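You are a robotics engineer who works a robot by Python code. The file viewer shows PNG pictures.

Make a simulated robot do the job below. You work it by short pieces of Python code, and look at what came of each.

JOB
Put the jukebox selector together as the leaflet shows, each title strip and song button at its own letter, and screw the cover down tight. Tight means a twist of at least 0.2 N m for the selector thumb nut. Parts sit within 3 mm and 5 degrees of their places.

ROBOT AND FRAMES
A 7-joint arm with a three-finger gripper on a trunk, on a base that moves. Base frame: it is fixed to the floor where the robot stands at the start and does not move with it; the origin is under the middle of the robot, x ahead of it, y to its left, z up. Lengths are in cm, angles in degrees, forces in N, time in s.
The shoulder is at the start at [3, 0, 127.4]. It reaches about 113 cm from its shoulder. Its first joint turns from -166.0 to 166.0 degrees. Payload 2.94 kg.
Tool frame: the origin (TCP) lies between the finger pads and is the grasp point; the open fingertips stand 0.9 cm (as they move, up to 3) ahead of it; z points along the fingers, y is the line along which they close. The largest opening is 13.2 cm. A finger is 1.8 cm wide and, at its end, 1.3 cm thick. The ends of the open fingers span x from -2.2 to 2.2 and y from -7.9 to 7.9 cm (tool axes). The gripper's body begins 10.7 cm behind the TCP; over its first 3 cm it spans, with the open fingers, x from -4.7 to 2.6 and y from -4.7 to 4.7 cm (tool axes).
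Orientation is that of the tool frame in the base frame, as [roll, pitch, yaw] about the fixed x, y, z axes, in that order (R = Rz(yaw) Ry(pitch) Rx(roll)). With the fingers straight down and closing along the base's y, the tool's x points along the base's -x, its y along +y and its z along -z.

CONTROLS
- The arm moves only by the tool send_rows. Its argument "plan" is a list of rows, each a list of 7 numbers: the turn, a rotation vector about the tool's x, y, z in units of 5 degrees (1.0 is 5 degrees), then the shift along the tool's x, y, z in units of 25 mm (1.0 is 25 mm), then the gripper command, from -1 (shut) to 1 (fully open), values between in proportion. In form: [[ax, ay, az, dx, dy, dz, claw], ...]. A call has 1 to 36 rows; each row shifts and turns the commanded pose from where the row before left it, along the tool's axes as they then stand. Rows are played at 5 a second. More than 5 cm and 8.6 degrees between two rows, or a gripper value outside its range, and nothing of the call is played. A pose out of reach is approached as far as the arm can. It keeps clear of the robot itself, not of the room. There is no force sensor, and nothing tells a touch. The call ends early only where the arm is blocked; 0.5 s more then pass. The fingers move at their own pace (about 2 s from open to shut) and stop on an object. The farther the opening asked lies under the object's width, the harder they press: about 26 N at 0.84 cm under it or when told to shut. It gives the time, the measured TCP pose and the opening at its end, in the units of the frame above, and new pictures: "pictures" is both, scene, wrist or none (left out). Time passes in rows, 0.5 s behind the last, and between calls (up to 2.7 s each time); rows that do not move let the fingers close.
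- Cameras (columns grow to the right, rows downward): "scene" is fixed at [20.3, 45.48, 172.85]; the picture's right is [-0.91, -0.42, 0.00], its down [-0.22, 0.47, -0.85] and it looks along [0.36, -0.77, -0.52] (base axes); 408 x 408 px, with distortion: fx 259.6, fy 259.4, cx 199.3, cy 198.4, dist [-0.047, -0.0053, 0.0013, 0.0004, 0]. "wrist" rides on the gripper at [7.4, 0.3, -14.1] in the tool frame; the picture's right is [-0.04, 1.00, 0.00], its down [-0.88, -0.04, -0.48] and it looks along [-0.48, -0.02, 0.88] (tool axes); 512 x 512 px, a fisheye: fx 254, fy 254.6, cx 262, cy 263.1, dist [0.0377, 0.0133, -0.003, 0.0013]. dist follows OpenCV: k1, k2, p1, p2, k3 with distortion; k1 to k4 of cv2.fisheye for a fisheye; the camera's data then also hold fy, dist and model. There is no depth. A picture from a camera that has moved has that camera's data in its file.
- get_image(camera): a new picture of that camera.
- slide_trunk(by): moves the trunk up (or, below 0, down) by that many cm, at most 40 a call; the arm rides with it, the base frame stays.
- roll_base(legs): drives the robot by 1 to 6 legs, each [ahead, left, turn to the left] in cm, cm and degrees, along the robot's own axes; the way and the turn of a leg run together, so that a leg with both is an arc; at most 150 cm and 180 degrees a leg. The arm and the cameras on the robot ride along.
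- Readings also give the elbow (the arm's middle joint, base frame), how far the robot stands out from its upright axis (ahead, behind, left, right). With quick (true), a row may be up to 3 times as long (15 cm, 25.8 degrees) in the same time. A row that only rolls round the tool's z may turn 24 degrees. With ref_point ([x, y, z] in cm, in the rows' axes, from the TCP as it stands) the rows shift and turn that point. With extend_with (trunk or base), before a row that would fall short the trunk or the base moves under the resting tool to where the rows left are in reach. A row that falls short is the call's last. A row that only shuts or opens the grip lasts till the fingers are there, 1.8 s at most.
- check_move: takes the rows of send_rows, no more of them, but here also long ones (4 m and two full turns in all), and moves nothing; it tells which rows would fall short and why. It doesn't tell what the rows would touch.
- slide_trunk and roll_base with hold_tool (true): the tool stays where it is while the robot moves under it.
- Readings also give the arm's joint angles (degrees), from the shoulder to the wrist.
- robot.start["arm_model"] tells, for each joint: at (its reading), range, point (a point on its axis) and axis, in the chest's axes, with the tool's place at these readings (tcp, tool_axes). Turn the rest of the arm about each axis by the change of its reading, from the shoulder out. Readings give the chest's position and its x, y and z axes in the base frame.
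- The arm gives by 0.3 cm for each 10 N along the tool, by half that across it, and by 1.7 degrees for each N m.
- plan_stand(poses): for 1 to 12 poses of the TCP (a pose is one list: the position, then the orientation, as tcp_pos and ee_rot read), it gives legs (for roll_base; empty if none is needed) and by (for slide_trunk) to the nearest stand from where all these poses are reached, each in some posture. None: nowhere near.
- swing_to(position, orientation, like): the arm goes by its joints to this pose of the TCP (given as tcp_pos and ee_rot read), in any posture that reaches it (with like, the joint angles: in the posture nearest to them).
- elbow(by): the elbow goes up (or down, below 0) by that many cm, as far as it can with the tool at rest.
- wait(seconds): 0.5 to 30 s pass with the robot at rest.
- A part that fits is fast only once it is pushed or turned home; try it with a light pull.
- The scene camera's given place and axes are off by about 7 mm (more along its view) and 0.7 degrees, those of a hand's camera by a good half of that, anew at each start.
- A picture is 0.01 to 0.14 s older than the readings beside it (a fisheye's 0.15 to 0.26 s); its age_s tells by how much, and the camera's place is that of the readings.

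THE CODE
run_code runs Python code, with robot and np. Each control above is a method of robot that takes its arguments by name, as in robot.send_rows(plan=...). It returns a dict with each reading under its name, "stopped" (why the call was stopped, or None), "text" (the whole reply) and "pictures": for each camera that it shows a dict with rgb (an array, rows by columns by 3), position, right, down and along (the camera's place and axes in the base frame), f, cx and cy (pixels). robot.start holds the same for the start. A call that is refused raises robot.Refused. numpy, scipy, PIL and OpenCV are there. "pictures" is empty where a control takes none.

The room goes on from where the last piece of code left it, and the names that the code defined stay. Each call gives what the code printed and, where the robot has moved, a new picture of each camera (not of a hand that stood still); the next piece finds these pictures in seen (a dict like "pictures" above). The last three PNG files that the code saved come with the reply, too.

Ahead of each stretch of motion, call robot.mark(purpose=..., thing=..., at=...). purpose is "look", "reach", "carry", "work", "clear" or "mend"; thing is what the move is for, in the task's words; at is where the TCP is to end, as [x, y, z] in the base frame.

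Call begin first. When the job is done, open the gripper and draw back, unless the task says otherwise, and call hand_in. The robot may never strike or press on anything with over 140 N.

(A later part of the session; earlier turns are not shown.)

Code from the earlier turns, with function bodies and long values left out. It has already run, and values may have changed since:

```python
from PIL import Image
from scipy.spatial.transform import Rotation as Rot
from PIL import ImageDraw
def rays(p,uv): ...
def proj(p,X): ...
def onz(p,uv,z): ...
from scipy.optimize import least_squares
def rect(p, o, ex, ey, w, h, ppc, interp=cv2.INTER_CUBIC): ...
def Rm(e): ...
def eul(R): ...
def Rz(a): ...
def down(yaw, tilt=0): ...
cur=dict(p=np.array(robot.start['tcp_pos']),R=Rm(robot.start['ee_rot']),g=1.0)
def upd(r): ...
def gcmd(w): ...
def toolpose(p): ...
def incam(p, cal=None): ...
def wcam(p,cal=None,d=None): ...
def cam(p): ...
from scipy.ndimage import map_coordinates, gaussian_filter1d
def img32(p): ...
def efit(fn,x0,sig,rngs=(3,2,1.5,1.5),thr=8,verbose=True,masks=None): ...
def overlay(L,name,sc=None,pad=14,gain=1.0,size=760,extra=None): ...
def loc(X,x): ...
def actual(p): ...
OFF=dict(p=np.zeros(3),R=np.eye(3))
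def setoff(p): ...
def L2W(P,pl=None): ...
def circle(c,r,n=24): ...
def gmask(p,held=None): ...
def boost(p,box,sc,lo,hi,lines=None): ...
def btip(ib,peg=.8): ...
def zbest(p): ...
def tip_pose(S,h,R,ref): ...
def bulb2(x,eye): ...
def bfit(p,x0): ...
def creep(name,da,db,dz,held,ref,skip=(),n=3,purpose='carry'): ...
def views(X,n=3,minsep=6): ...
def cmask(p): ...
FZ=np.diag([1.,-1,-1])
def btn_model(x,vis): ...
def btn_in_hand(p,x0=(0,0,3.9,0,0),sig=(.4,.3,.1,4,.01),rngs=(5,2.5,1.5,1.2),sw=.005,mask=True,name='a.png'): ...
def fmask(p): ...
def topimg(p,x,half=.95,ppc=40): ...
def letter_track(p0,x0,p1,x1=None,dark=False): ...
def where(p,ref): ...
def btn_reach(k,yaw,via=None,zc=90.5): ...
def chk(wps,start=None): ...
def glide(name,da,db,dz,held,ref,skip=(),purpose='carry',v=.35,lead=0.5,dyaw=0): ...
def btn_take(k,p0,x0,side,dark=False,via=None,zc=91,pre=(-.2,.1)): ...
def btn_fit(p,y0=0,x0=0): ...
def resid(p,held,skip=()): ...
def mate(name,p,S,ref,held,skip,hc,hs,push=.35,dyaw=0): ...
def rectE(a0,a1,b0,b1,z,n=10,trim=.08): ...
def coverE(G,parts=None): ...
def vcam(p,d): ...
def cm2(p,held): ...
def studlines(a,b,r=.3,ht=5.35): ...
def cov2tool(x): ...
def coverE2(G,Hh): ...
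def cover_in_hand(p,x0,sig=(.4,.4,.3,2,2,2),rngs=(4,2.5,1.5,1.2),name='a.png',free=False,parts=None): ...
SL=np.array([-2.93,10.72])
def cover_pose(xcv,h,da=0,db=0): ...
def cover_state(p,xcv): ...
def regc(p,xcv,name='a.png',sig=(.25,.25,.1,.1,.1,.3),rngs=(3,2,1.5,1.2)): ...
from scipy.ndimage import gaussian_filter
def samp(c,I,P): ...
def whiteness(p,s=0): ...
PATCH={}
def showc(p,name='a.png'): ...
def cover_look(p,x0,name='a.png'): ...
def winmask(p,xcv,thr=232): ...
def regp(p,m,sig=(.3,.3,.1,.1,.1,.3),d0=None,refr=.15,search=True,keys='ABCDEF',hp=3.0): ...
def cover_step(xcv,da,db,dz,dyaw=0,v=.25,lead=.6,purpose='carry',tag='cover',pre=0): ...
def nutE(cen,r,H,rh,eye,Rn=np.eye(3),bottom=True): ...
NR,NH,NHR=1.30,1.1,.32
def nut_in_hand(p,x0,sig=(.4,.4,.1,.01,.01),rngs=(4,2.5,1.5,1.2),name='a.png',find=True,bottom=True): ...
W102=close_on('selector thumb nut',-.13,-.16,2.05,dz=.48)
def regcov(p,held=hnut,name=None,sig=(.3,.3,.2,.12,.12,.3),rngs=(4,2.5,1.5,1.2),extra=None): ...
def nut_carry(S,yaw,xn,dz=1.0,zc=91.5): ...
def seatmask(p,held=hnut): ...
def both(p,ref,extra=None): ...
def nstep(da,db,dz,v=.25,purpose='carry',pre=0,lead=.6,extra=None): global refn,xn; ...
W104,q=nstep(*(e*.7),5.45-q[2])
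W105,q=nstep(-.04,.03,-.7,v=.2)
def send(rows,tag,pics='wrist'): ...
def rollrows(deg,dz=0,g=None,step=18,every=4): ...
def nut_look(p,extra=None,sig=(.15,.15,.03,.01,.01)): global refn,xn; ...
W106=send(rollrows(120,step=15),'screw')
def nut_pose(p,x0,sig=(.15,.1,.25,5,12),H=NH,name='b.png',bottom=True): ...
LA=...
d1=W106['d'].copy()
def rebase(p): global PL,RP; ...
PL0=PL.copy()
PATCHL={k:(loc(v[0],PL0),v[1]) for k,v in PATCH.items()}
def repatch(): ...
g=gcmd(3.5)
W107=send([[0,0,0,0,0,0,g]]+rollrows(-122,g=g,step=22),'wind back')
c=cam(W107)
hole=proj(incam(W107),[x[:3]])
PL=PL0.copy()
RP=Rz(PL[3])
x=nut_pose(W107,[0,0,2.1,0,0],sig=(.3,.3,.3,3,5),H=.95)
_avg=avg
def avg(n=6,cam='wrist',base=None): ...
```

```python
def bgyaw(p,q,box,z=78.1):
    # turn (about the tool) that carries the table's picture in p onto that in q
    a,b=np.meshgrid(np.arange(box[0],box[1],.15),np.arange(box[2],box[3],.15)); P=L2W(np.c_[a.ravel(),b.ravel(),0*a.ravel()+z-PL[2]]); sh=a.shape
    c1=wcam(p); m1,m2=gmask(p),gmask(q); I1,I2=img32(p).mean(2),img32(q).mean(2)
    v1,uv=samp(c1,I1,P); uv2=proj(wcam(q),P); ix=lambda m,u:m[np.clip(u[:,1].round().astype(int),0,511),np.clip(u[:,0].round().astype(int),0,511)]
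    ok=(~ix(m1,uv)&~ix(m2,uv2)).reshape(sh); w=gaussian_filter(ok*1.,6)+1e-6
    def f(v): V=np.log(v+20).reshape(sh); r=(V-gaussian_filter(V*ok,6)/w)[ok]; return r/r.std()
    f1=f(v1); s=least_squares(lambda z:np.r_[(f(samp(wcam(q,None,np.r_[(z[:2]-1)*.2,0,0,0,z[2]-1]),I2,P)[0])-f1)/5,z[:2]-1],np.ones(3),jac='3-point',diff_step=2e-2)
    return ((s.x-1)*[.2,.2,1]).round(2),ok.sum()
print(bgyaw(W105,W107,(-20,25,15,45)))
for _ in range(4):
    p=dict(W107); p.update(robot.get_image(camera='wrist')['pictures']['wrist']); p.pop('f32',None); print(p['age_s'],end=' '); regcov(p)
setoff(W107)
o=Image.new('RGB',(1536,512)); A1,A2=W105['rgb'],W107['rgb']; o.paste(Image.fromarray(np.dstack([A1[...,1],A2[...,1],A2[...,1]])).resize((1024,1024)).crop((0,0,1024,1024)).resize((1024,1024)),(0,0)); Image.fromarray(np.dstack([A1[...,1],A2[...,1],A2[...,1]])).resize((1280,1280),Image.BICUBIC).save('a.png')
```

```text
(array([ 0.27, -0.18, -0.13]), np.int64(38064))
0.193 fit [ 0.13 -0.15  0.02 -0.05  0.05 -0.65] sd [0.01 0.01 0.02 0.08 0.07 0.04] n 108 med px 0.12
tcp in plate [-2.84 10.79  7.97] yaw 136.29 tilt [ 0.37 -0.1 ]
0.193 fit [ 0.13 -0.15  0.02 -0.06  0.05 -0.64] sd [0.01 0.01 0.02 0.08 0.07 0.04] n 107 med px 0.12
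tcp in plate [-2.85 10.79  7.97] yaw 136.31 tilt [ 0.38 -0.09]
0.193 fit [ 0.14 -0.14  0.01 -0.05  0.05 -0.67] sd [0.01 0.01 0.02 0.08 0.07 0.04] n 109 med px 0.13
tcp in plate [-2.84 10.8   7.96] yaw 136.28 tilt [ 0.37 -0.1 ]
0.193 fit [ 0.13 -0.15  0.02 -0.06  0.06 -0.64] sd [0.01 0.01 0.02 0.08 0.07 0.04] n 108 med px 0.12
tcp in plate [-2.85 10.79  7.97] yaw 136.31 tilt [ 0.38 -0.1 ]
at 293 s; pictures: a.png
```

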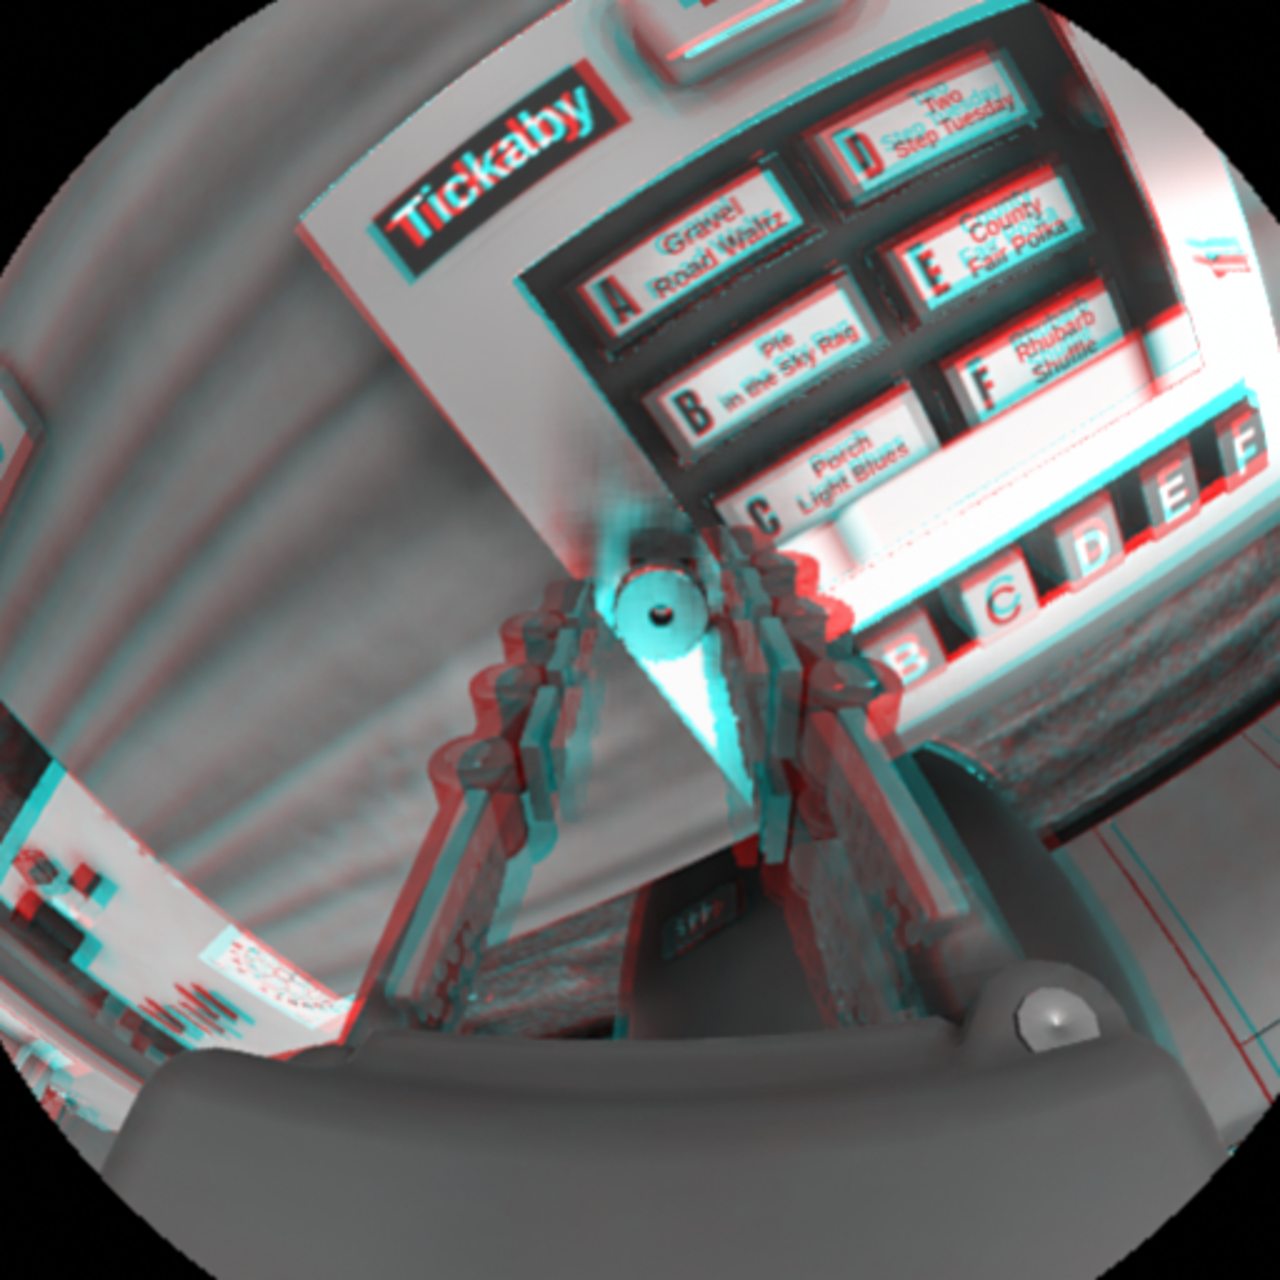

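```python
avg=_avg
def still(n=1,g=None): return [[0,0,0,0,0,0,cur['g'] if g is None else g]]*n
def nut_look2(p,S,extra=None,x0=(0,.03,2.05)):
    avg(8,base=p); regcov(p,extra=extra,sig=(.3,.3,.2,.12,.12,1.5)); T=incam(p); T['mask']=fmask(p)
    x=efit(lambda x:[(T,)+nutE(np.r_[x[:2],x0[2]],x[2],.95,x[3],T['position'],FZ,bottom=False)],[x0[0],x0[1],1.31,.32],[.2,.15,.04,.02],rngs=(2.5,1.5,1.0),thr=3,verbose=False)
    c=cam(p); hole=proj(T,[np.r_[x[:2],x0[2]]]); hs=np.linspace(4.5,7,51); E=np.array([loc(onz(c,hole,PL[2]+h)[0],PL)[:2]-S for h in hs]); i=np.linalg.norm(E,axis=1).argmin()
    print('nut in hand',x.round(2),'top if gripped',where(p,np.r_[x[:2],x0[2]]),'top by parallax %.2f'%hs[i],E[i],'OFF z %.2f'%OFF['p'][2],'base turned %.2f'%-p['d'][5])
    boost(T,(240,220,288,268),14,0,255).save('b.png'); return hs[i]
g=gcmd(1.5); robot.mark(purpose='work',thing='selector thumb nut',at=(cur['mp']-[0,0,.35]).tolist())
rows=[[0,0,0,0,0,.12/2.5,cur['g']],[0,0,0,0,0,0,g]]+rollrows(150,dz=.27,g=g,step=15,every=5)+still(2,g)
W108=send(rows,'screw'); h=nut_look2(W108,SL)
```

```text
screw rows 16 t 296.9 tcp [ 55.   -27.32  87.35] err [-0.23  0.13  0.73] rot err [-0.3   0.48 -0.1 ] gap 2.42 J7 -10.1
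fit [ 0.17 -0.   -0.05  0.23  0.27  0.49] sd [0.01 0.01 0.02 0.05 0.05 0.03] n 145 med px 0.2
tcp in plate [-2.81 10.7   7.72] yaw -12.79 tilt [-0.27  0.61]
nut in hand [-0.01  0.05  1.28  0.32] top if gripped [-2.82 10.74  5.67] top by parallax 5.90 [0.01 0.02] OFF z -0.54 base turned -0.49
at 297 s; pictures: scene, wrist, b.png
```

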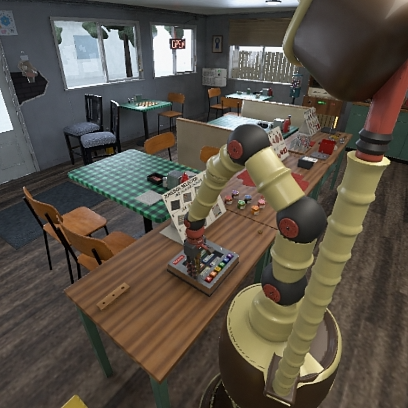

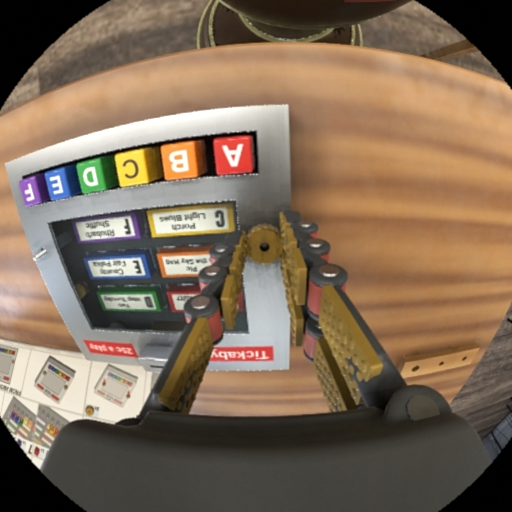

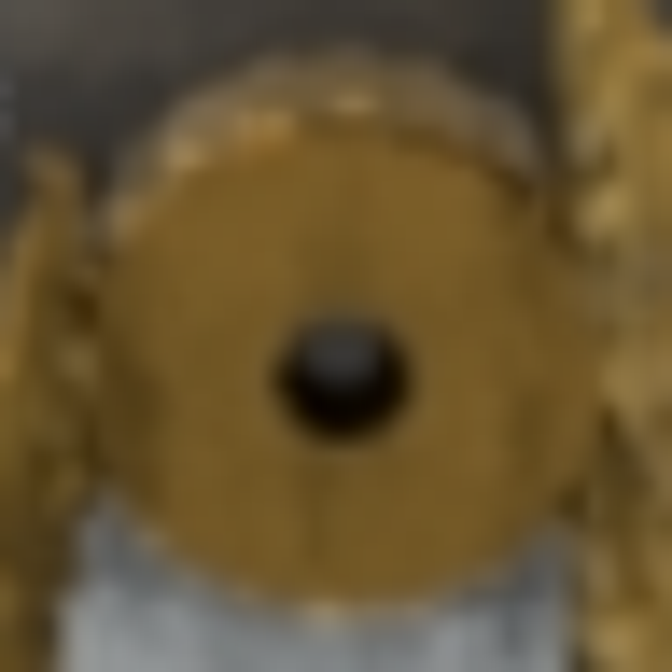

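```python
def holepic(ps,name='b.png'):
    o=Image.new('RGB',(400*len(ps),800))
    for j,p in enumerate(ps):
        T=incam(p); T['mask']=None
        x=efit(lambda x:[(T,)+circle([x[0],x[1],2.05],x[2],24)],[0,.03,.32],[.2,.15,.02],rngs=(2,1.5,1.0),thr=3,verbose=False)
        q=dict(T); q['rgb']=img32(p).astype(np.float32); im=rect(q,[x[0]+.5,x[1]-.5,2.05],[0,1,0],[-1,0,0],1,1,400)
        o.paste(Image.fromarray(np.clip(im*1.5,0,255).astype(np.uint8)),(400*j,0))
        B=im[:,170:230,2].mean(1); d=ImageDraw.Draw(o); s=380/max(B[80:320].max(),1)
        d.line([(400*j+min(399,B[i]*s),400+i) for i in range(400)],fill='cyan')
        for k in range(0,400,40): d.text((400*j+2,400+k),'%.1f'%(.5-k/400),fill='white')
    o.save(name)
robot.mark(purpose='work',thing='selector thumb nut',at=(cur['mp']-[0,0,.1]).tolist())
W109=send(rollrows(172,step=16)+still(2),'screw'); h=nut_look2(W109,SL)
holepic([W106,W107,W108,W109],'a.png')
```

```text
screw rows 13 t 299.6 tcp [ 55.05 -27.18  87.21] err [-0.18  0.27  0.59] rot err [0.03 0.4  0.  ] gap 2.42 J7 161.4
fit [ 0.18 -0.01 -0.01 -0.03 -0.22  0.95] sd [0.01 0.01 0.02 0.06 0.06 0.04] n 128 med px 0.19
tcp in plate [-2.88 10.78  7.71] yaw 175.9 tilt [-0.08 -0.36]
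nut in hand [-0.06  0.04  1.29  0.32] top if gripped [-2.95 10.73  5.66] top by parallax 5.70 [0.   0.01] OFF z -0.53 base turned -0.95
at 300 s; pictures: scene, wrist, b.png, a.png
```

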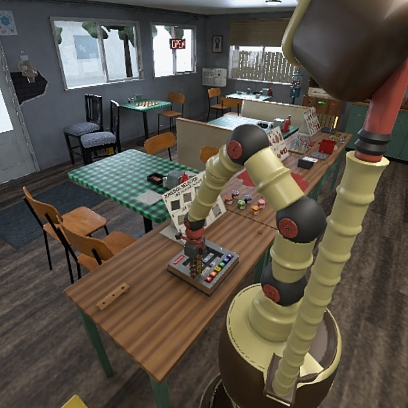

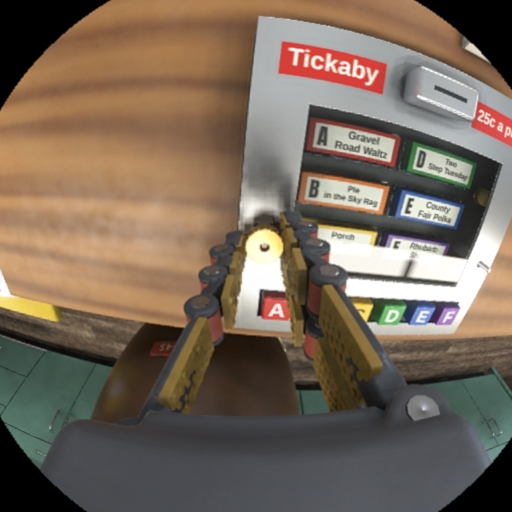

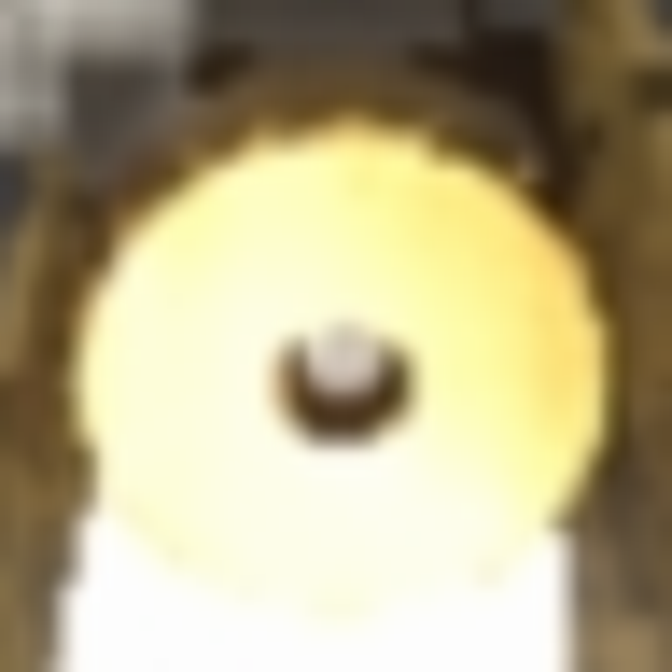

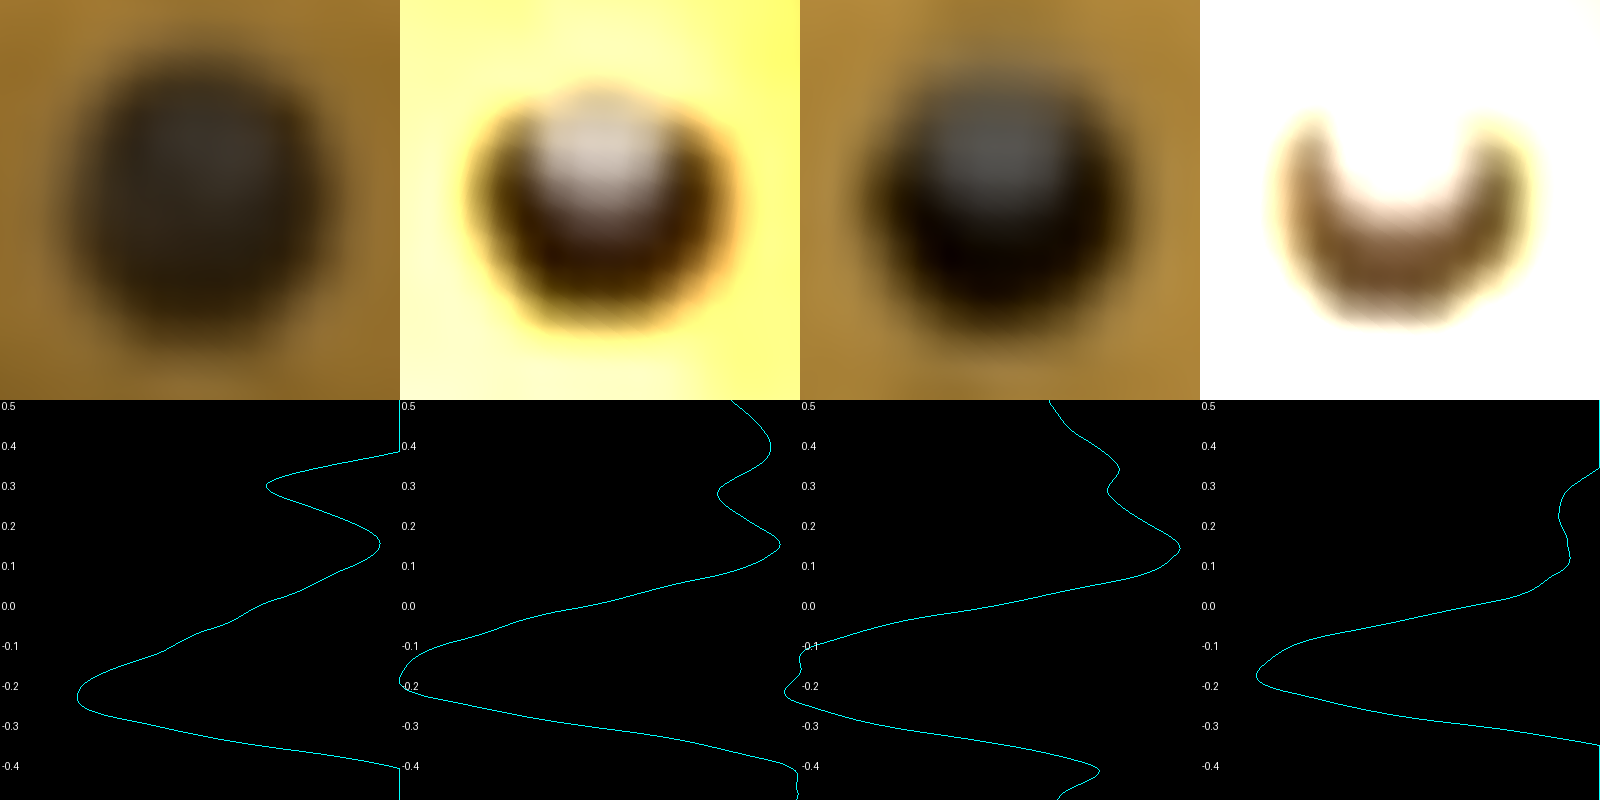

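```python
robot.mark(purpose='work',thing='selector thumb nut',at=cur['mp'].tolist())
g=gcmd(3.5)
W110=send([[0,0,0,0,0,.2/-2.5,cur['g']],[0,0,0,0,0,0,g]]+rollrows(-322,g=g,step=23.5)+still(1,g),'wind back'); avg(8,base=W110)
regcov(W110,sig=(.3,.3,.2,.12,.12,1.5)); x=nut_pose(W110,[0,0,2.1,0,0],sig=(.3,.3,.3,3,5),H=.95); print('nut top by size',where(W110,x[:3]))
for p in (W107,W110): nut_look2(p,SL,x0=(0,.03,2.1)) if p is W110 else None
holepic([W107,W110],'a.png')
o=Image.new('RGB',(1700,840)); o.paste(boost(W107,(234,212,294,272),14,0,255),(0,0)); o.paste(boost(W110,(234,212,294,272),14,0,255),(850,0)); o.save('b.png')
```

```text
wind back rows 17 t 303.8 tcp [ 55.09 -27.26  87.23] err [-0.14  0.19  0.41] rot err [0.13 0.43 0.2 ] gap 3.52 J7 -161.1
fit [ 0.15 -0.11  0.01 -0.06  0.04 -0.14] sd [0.01 0.01 0.02 0.08 0.07 0.04] n 108 med px 0.19
tcp in plate [-2.92 10.72  7.82] yaw 136.91 tilt [ 0.18 -0.28]
fit [ 0.05 -0.06  2.08 -0.58  0.62] sd [0.03 0.01 0.07 1.18 0.75] n 62 med px 0.18
nut top by size [-2.86 10.75  5.73]
fit [ 0.15 -0.11  0.01 -0.05  0.04 -0.15] sd [0.01 0.01 0.02 0.08 0.07 0.04] n 108 med px 0.18
tcp in plate [-2.92 10.72  7.81] yaw 136.9 tilt [ 0.17 -0.28]
nut in hand [ 0.04 -0.06  1.33  0.32] top if gripped [-2.87 10.76  5.71] top by parallax 5.65 [0.04 0.05] OFF z -0.43 base turned 0.15
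at 304 s; pictures: scene, wrist, a.png, b.png
```

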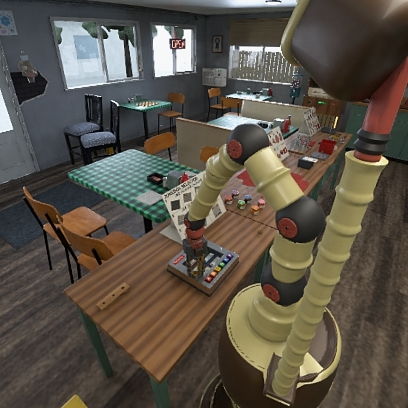

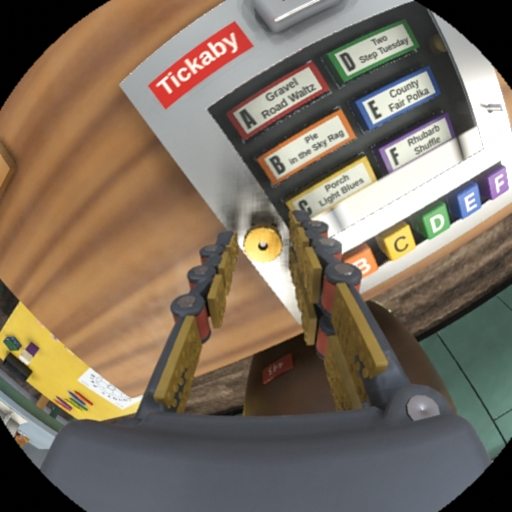

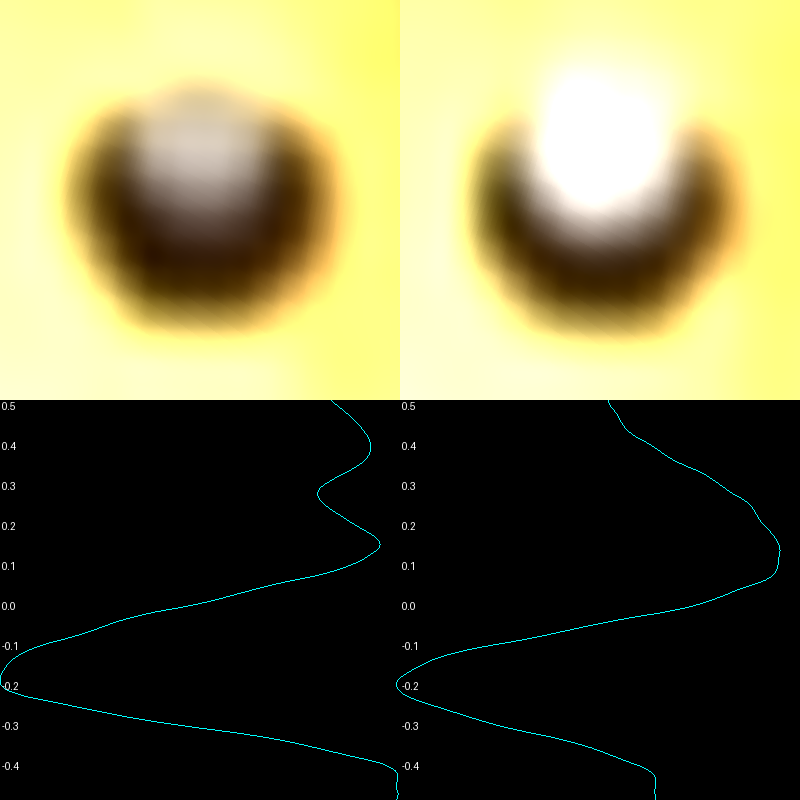

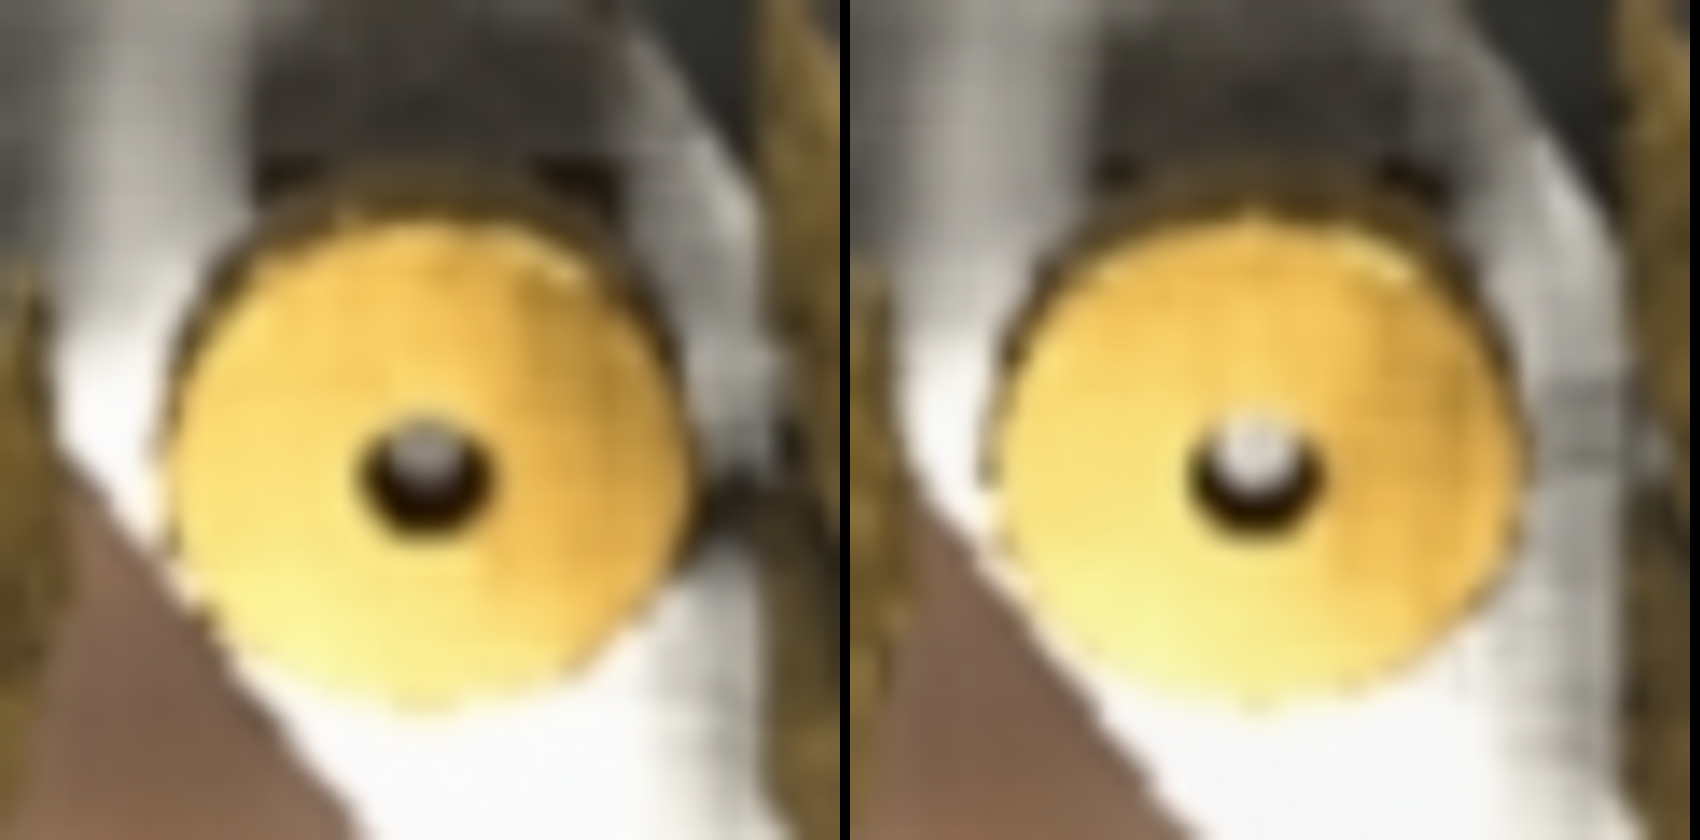

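```python
def ribphase(p,zt):
    # place of the knurl ribs round the nut, in the hand's picture (degrees, period 18)
    T=incam(p); x=efit(lambda x:[(T,)+circle([x[0],x[1],zt],x[2],24)],[0,.0,.32],[.2,.2,.02],rngs=(3,1.5,1.0),thr=3,verbose=False)
    a=np.radians(np.arange(0,360,1.5)); I=np.log(img32(p)+20); out=[]
    P=np.c_[x[0]+1.35*np.cos(a),x[1]+1.35*np.sin(a),0*a+zt]
    z=0
    for ch,s in ((0,1),):
        v=samp(T,I[...,0]-I[...,2],P)[0]; v=v-gaussian_filter1d(v,6,mode='wrap'); w=(np.abs(np.cos(a))>.45)
        z=(v*w*np.exp(20j*a)).sum()/w.sum()
    return round(float(np.degrees(np.angle(z))/20%18),1),round(float(abs(z)),3)
print([ribphase(p,z) for p,z in ((W102,2.03),(W104,2.03),(W107,2.16),(W108,2.05),(W109,2.05),(W110,2.08))])
def stroke(gw=2.05,deg=315.,dz0=0,press=.2,step=23.6,shift_=(0,0)):
    robot.mark(purpose='work',thing='selector thumb nut',at=(cur['mp']-[0,0,dz0+.1]).tolist()); g=gcmd(gw)
    rows=([[0,0,0,shift_[0]/2.5,shift_[1]/2.5,dz0/2.5,cur['g']]] if dz0 or any(shift_) else [])+[[0,0,0,0,0,0,g],[0,0,8.4/5,0,0,press/2.5,g]]+rollrows(deg-8.4,g=g,step=step)+still(1,g)
    p=send(rows,'screw'); p['rot']=np.degrees(Rot.from_matrix(cur['mR']@cur['R'].T).as_rotvec())[2]; avg(6,base=p); return p
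def windback(deg=315.,press=.2):
    robot.mark(purpose='work',thing='selector thumb nut',at=cur['mp'].tolist()); g=gcmd(3.5)
    p=send([[0,0,0,0,0,0,g],[0,0,-8.4/5,0,0,-press/2.5,g]]+rollrows(-(deg-8.4),g=g,step=23.6)+still(1,g),'wind back'); avg(8,base=p); return p
def nut_free(p,S,zt,extra=None):
    regcov(p,sig=(.3,.3,.2,.12,.12,1.5),extra=extra); x=nut_pose(p,[0,0,zt,0,0],sig=(.3,.3,.3,1,1),H=.95); q=where(p,x[:3])
    c=cam(p); hole=proj(incam(p),[x[:3]]); hs=np.linspace(4.5,7,126); E=np.array([loc(onz(c,hole,PL[2]+h)[0],PL)[:2]-S for h in hs]); i=np.linalg.norm(E,axis=1).argmin()
    print('>> nut top by size %.2f, by parallax %.2f'%(q[2],hs[i]),'ribs',ribphase(p,x[2]),'base turned %.2f'%-p['d'][5]); return x
xq=nut_free(W110,SL,2.08)
W111=stroke(dz0=.42); regcov(W111,sig=(.3,.3,.2,.12,.12,1.5)); print(ribphase(W111,1.7))
holepic([W109,W111],'a.png')
```

```text
[(14.9, 0.016), (14.0, 0.011), (16.8, 0.003), (15.7, 0.008), (13.7, 0.012), (11.2, 0.005)]
fit [ 0.15 -0.11  0.01 -0.05  0.04 -0.15] sd [0.01 0.01 0.02 0.08 0.07 0.04] n 108 med px 0.18
tcp in plate [-2.92 10.72  7.81] yaw 136.9 tilt [ 0.17 -0.28]
fit [ 0.06 -0.06  2.06 -0.29  0.29] sd [0.03 0.01 0.07 0.79 0.61] n 62 med px 0.2
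>> nut top by size 5.76, by parallax 5.64 ribs (11.2, 0.005) base turned 0.15
screw rows 17 t 308.1 tcp [ 54.98 -27.16  86.75] err [-0.25  0.29  0.55] rot err [-0.01  0.3   0.  ] gap 2.44 J7 154.3
fit [ 0.05 -0.14 -0.   -0.28  0.05  0.27] sd [0.01 0.01 0.02 0.06 0.07 0.04] n 121 med px 0.21
tcp in plate [-2.94 10.76  7.25] yaw -177.91 tilt [ 0.04 -0.28]
(8.4, 0.013)
at 308 s; pictures: scene, wrist, a.png
```

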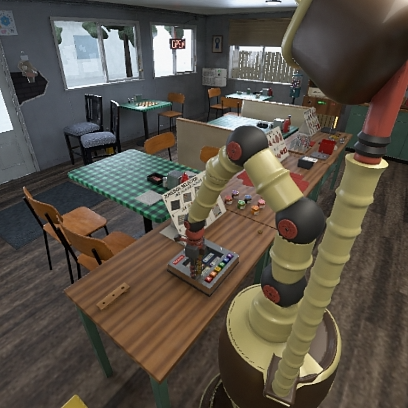

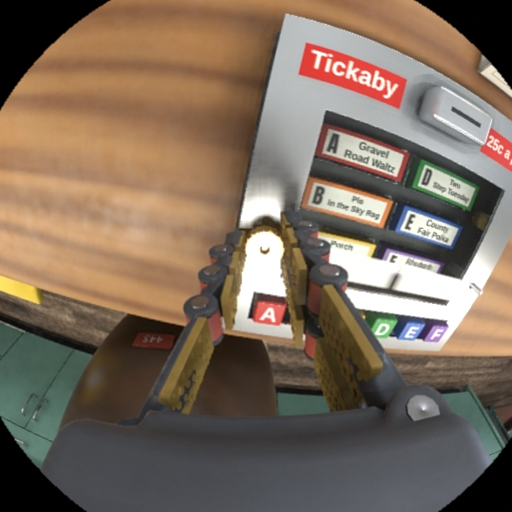

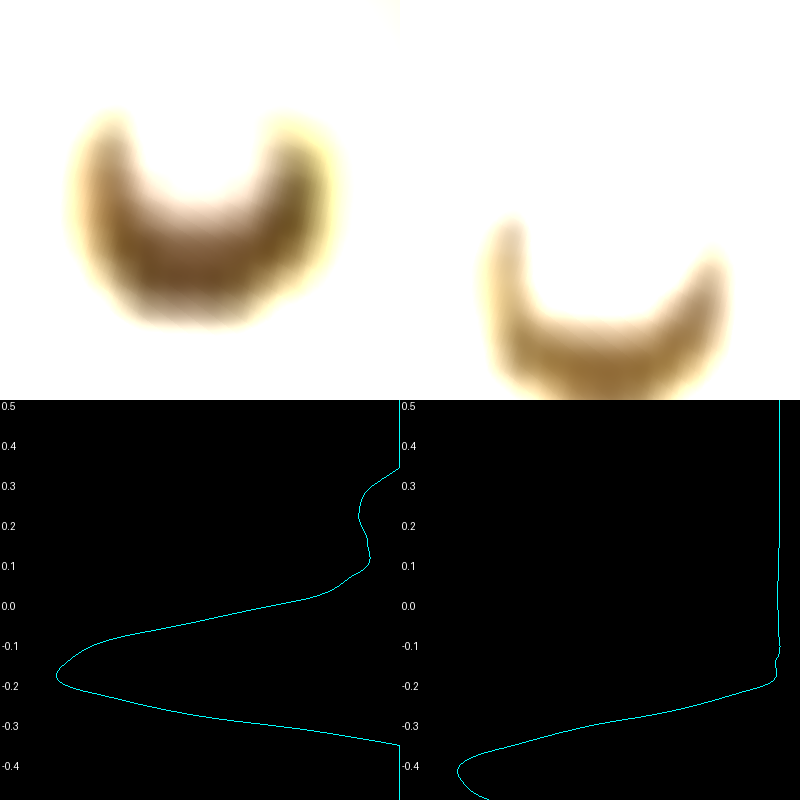

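```python
def holepic(ps,zts,name='a.png'):
    o=Image.new('RGB',(400*len(ps),1200))
    for j,(p,x) in enumerate(zip(ps,zts)):
        T=incam(p); q=dict(T); q['rgb']=img32(p).astype(np.float32); im=rect(q,[x[0]+.5,x[1]-.5,x[2]],[0,1,0],[-1,0,0],1,1,400)
        o.paste(Image.fromarray(np.clip(im,0,255).astype(np.uint8)),(400*j,0))
        B=im[:,170:230,2].mean(1); d=ImageDraw.Draw(o); d.line([(400*j+B[i]*1.5,400+i) for i in range(400)],fill='cyan')
        for k in range(0,400,40): d.text((400*j+2,400+k),'%.1f'%(.5-k/400),fill='white')
        o.paste(Image.fromarray(np.clip(rect(q,[x[0]+2,x[1]-2,x[2]],[0,1,0],[-1,0,0],4,4,100),0,255).astype(np.uint8)),(400*j,800))
    o.save(name)
XS=[nut_free(W107,SL,2.16),xq]; WS=[W107,W110]
W112=windback(); XS.append(nut_free(W112,SL,1.75)); WS.append(W112); holepic(WS,XS)
```

```text
fit [ 0.14 -0.14  0.01 -0.06  0.04 -0.67] sd [0.01 0.01 0.02 0.08 0.07 0.04] n 109 med px 0.12
tcp in plate [-2.84 10.8   7.96] yaw 136.27 tilt [ 0.37 -0.09]
fit [-0.    0.04  2.16 -0.09  0.2 ] sd [0.03 0.01 0.06 0.8  0.62] n 62 med px 0.22
>> nut top by size 5.80, by parallax 5.74 ribs (16.8, 0.003) base turned 0.67
wind back rows 16 t 312.2 tcp [ 55.13 -27.33  86.71] err [-0.1   0.12  0.31] rot err [0.14 0.15 0.1 ] gap 3.44 J7 -161.5
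fit [ 0.03 -0.06 -0.03 -0.1   0.05 -0.29] sd [0.01 0.01 0.02 0.08 0.06 0.04] n 106 med px 0.13
tcp in plate [-2.81 10.72  7.3 ] yaw 136.76 tilt [-0.02 -0.28]
fit [-0.07 -0.02  1.7  -0.41  0.5 ] sd [0.03 0.01 0.06 0.82 0.62] n 62 med px 0.32
>> nut top by size 5.60, by parallax 5.56 ribs (1.8, 0.012) base turned 0.29
at 312 s; pictures: scene, wrist, a.png
```

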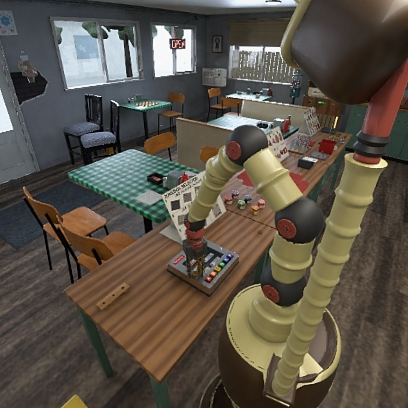

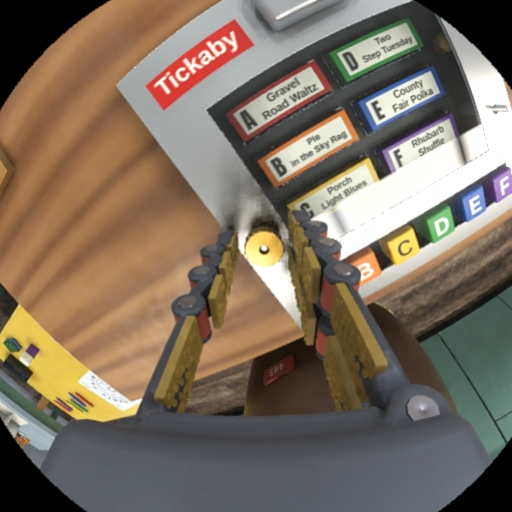

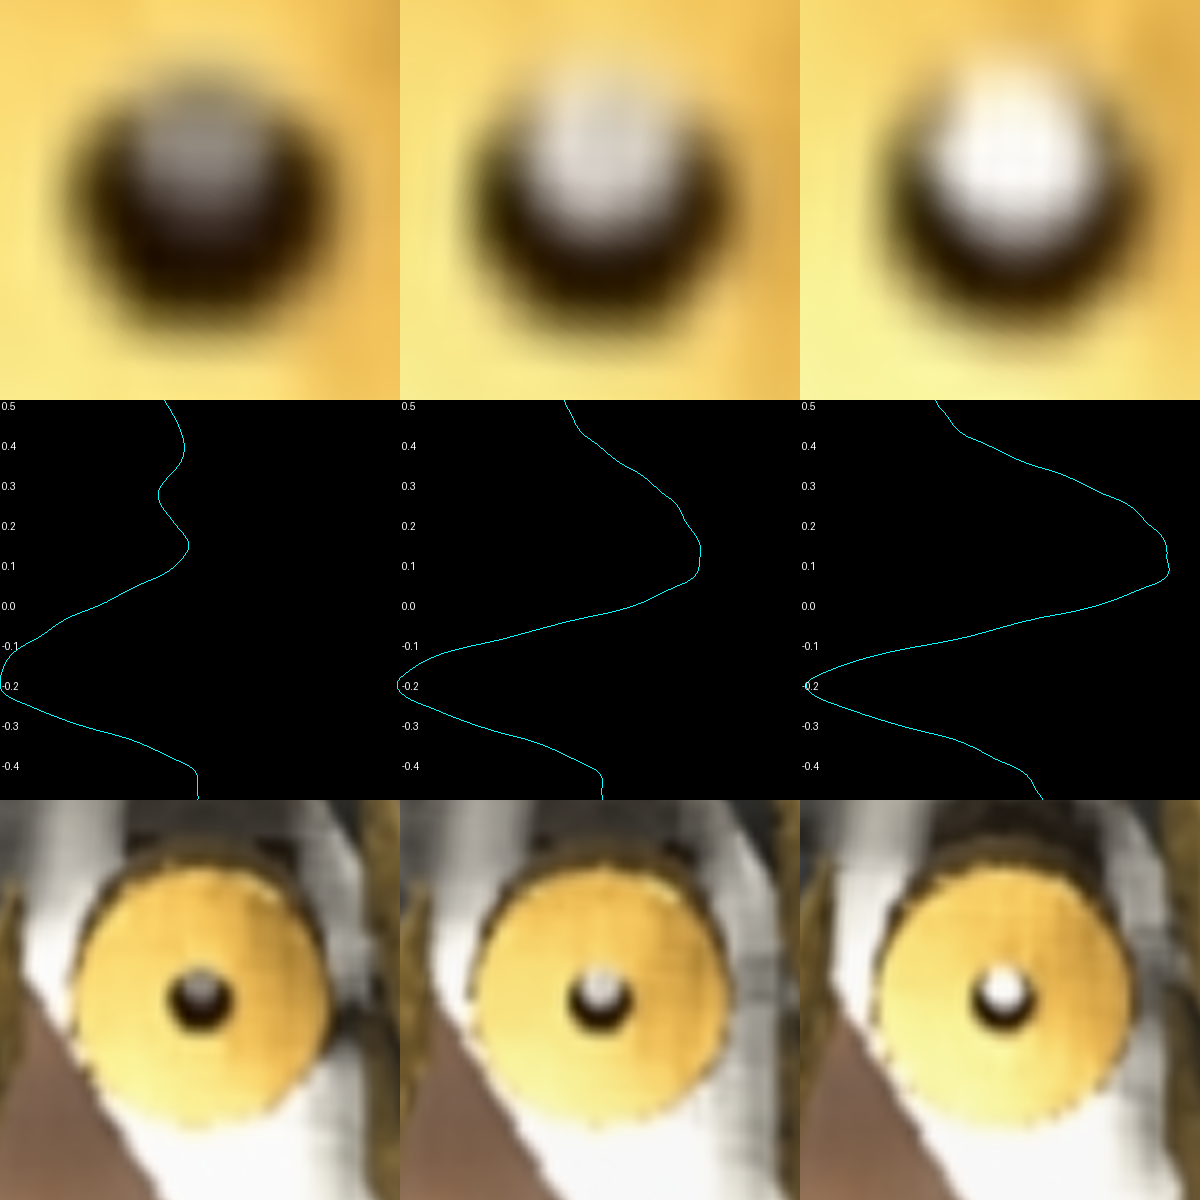

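```python
def cycle(S,x,extra=None):
    r0=ribphase(WS[-1],x[2])
    p=stroke(shift_=(x[0]*.6 if abs(x[0])>.12 else 0,x[1]*.6 if abs(x[1])>.12 else 0)); regcov(p,sig=(.3,.3,.2,.12,.12,1.5),extra=extra); r1=ribphase(p,x[2]-.05)
    print('>> end of stroke: wrist lag %.2f'%p['rot'],'seen lag %.2f'%p['d'][5],'ribs',r0,r1)
    return p,(p['rot']>.22 or p['d'][5]>1.5)
for _ in range(2):
    p,tight=cycle(SL,XS[-1])
    if tight: break
    w=windback(); XS.append(nut_free(w,SL,XS[-1][2]+.08)); WS.append(w)
holepic(WS[-4:],XS[-4:])
```

```text
screw rows 16 t 316.5 tcp [ 55.12 -27.19  86.6 ] err [-0.11  0.26  0.4 ] rot err [-0.01  0.2  -0.1 ] gap 2.44 J7 154.4
fit [ 0.08 -0.16  0.06 -0.1  -0.18  0.08] sd [0.01 0.01 0.02 0.06 0.06 0.04] n 123 med px 0.19
tcp in plate [-2.9  10.76  7.09] yaw -178.11 tilt [-0.07 -0.06]
>> end of stroke: wrist lag -0.10 seen lag 0.08 ribs (1.8, 0.012) (14.9, 0.017)
wind back rows 16 t 320.5 tcp [ 55.14 -27.3   86.89] err [-0.09  0.15  0.49] rot err [-0.15  0.28  0.  ] gap 3.44 J7 -160.9
fit [ 0.18  0.01  0.07 -0.03 -0.03 -0.12] sd [0.01 0.01 0.02 0.08 0.06 0.04] n 106 med px 0.17
tcp in plate [-2.8  10.85  7.28] yaw 136.84 tilt [ 0.03 -0.1 ]
fit [-0.02  0.09  1.79 -1.53  0.1 ] sd [0.03 0.01 0.06 0.82 0.64] n 62 med px 0.41
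>> nut top by size 5.49, by parallax 5.46 ribs (9.8, 0.008) base turned 0.12
screw rows 16 t 324.6 tcp [ 54.99 -27.15  86.74] err [-0.24  0.3   0.54] rot err [-0.   0.1  0.4] gap 2.46 J7 153.7
fit [ 0.39  0.19 -0.11 -0.04  0.11 -1.24] sd [0.02 0.02 0.03 0.09 0.1  0.08] n 73 med px 1.21
tcp in plate [-2.68 11.05  7.13] yaw -179.04 tilt [-0.1  -0.28]
>> end of stroke: wrist lag 0.40 seen lag -1.24 ribs (9.8, 0.008) (3.4, 0.013)
at 325 s; pictures: scene, wrist, a.png
```

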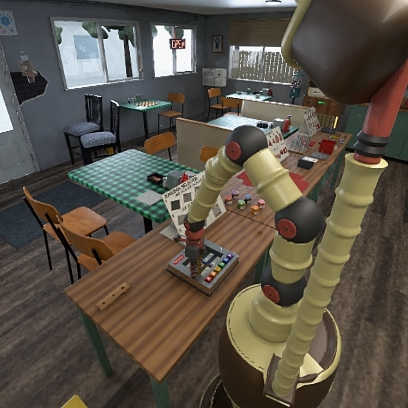

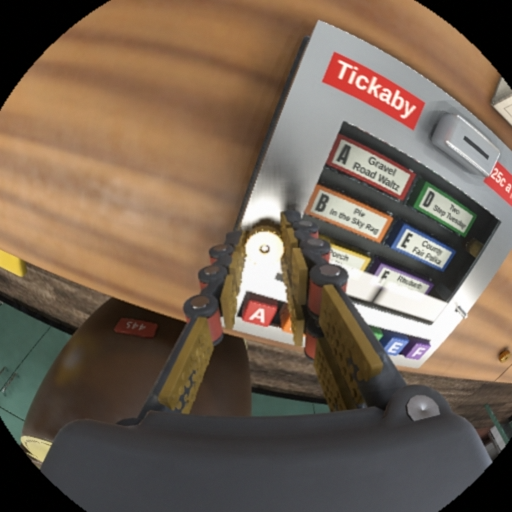

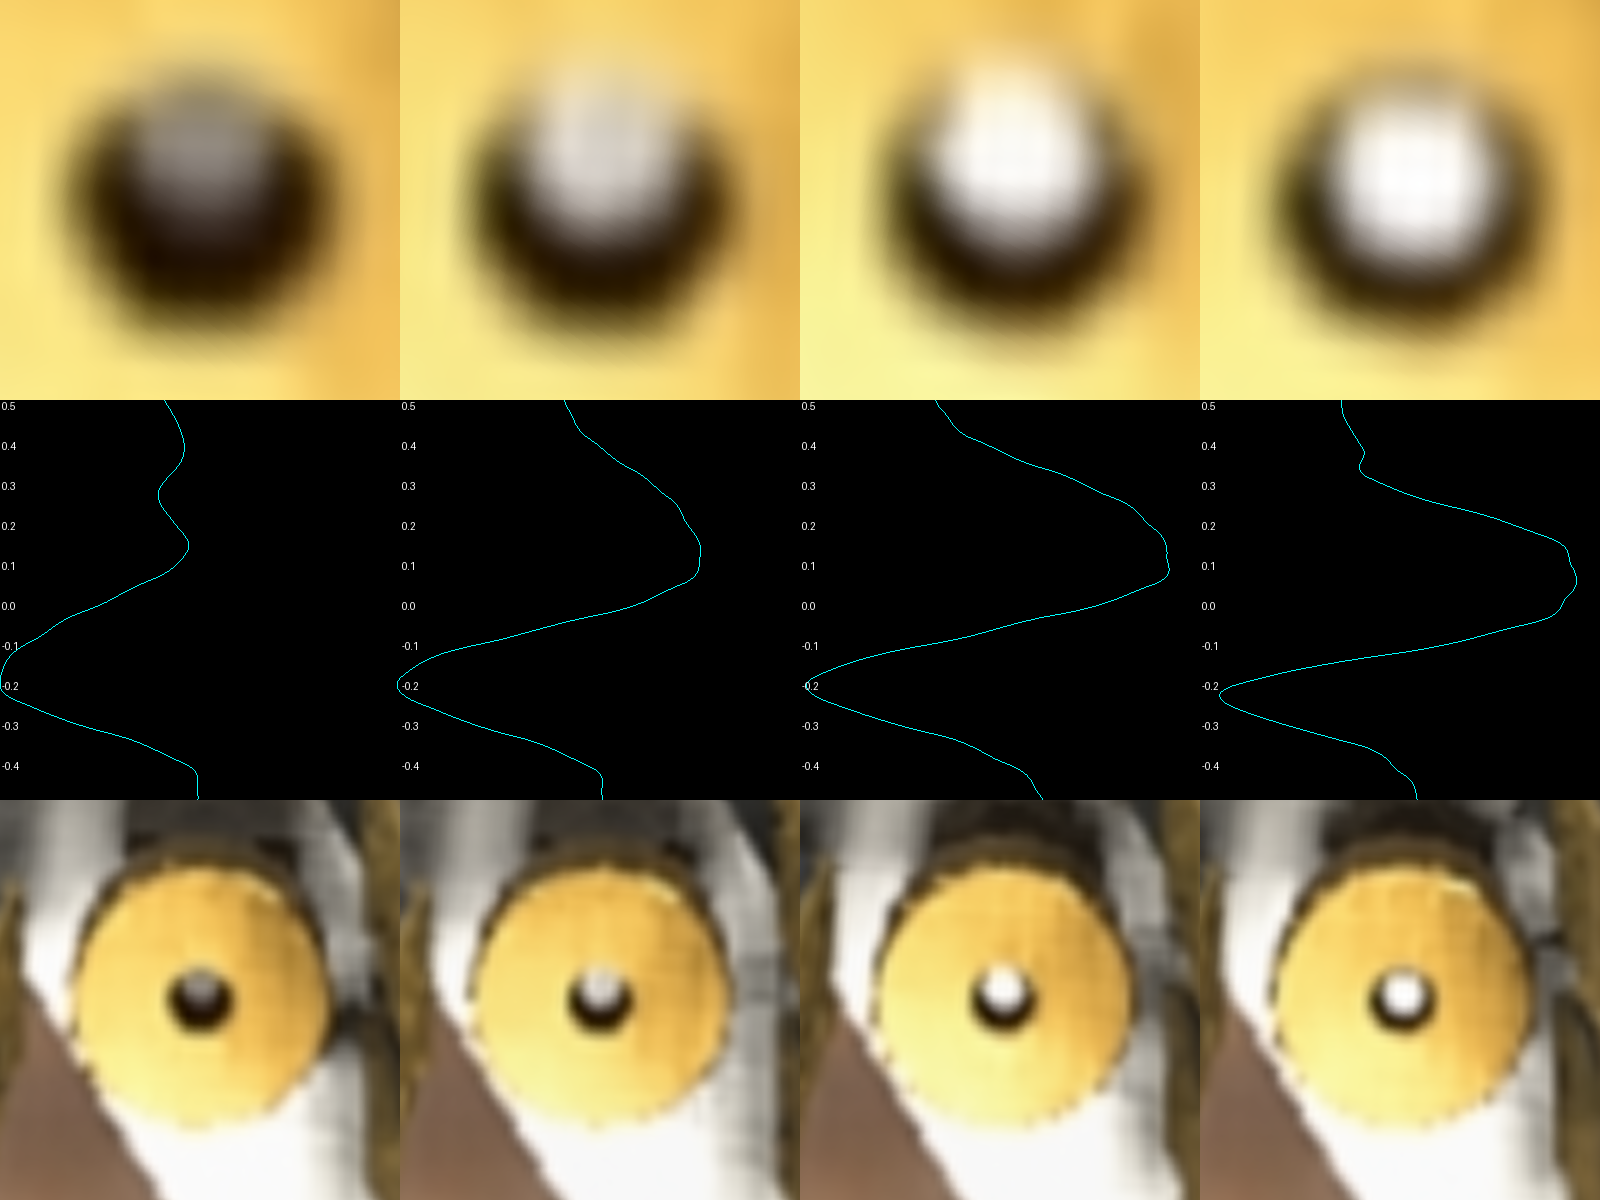

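```python
W113=p; print(p['age_s'],cur['r']['text'])
r=robot.wait(seconds=.5); upd(r); print(r['text'])
W114=avg(8,base=dict(W113)); W114.pop('d',None); print(W114['age_s']); regcov(W114,sig=(.3,.3,.2,.12,.12,1.5),name='a.png')
```

```text
0.214 clock: 324.6
tcp_pos: [54.99, -27.15, 86.74]
ee_rot: [180.0, 0.1, 2.4]
finger_gap: 2.46
joint angles: [23.9, 0.2, 41.8, 113.2, 0.0, 24.7, 153.7]
elbow: [35.59, -18.55, 149.59]
joints allow a turn about the tool's z of: [10.0, -320.0]
trunk travel left (down, up): [-19.6, 34.4]
robot x, y, heading: [16.16, -11.52, -0.0]
stands out: [48.6, 29.2, 27.0, 27.0]
chest position: [16.36, -11.09, 113.18]
chest axes: [[1.0, -0.0015, -0.0027], [0.0015, 1.0, 0.0002], [0.0027, -0.0002, 1.0]]
clock: 325.1
tcp_pos: [55.0, -27.15, 86.73]
ee_rot: [180.0, 0.3, 1.9]
finger_gap: 2.46
joint angles: [23.9, 0.3, 41.8, 113.1, -0.1, 24.8, 154.3]
elbow: [35.59, -18.55, 149.59]
trunk travel left (down, up): [-19.6, 34.4]
robot x, y, heading: [16.16, -11.52, -0.0]
stands out: [48.7, 29.2, 27.0, 27.0]
chest position: [16.35, -11.1, 113.18]
chest axes: [[1.0, -0.0015, -0.0027], [0.0015, 1.0, 0.0002], [0.0027, -0.0002, 1.0]]
0.193
fit [ 0.03 -0.06 -0.03 -0.04 -0.09 -0.08] sd [0.01 0.01 0.02 0.06 0.06 0.04] n 123 med px 0.19
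tcp in plate [-2.89 10.76  7.17] yaw -178.31 tilt [-0.1  -0.19]
at 325 s; pictures: scene, wrist, a.png
```

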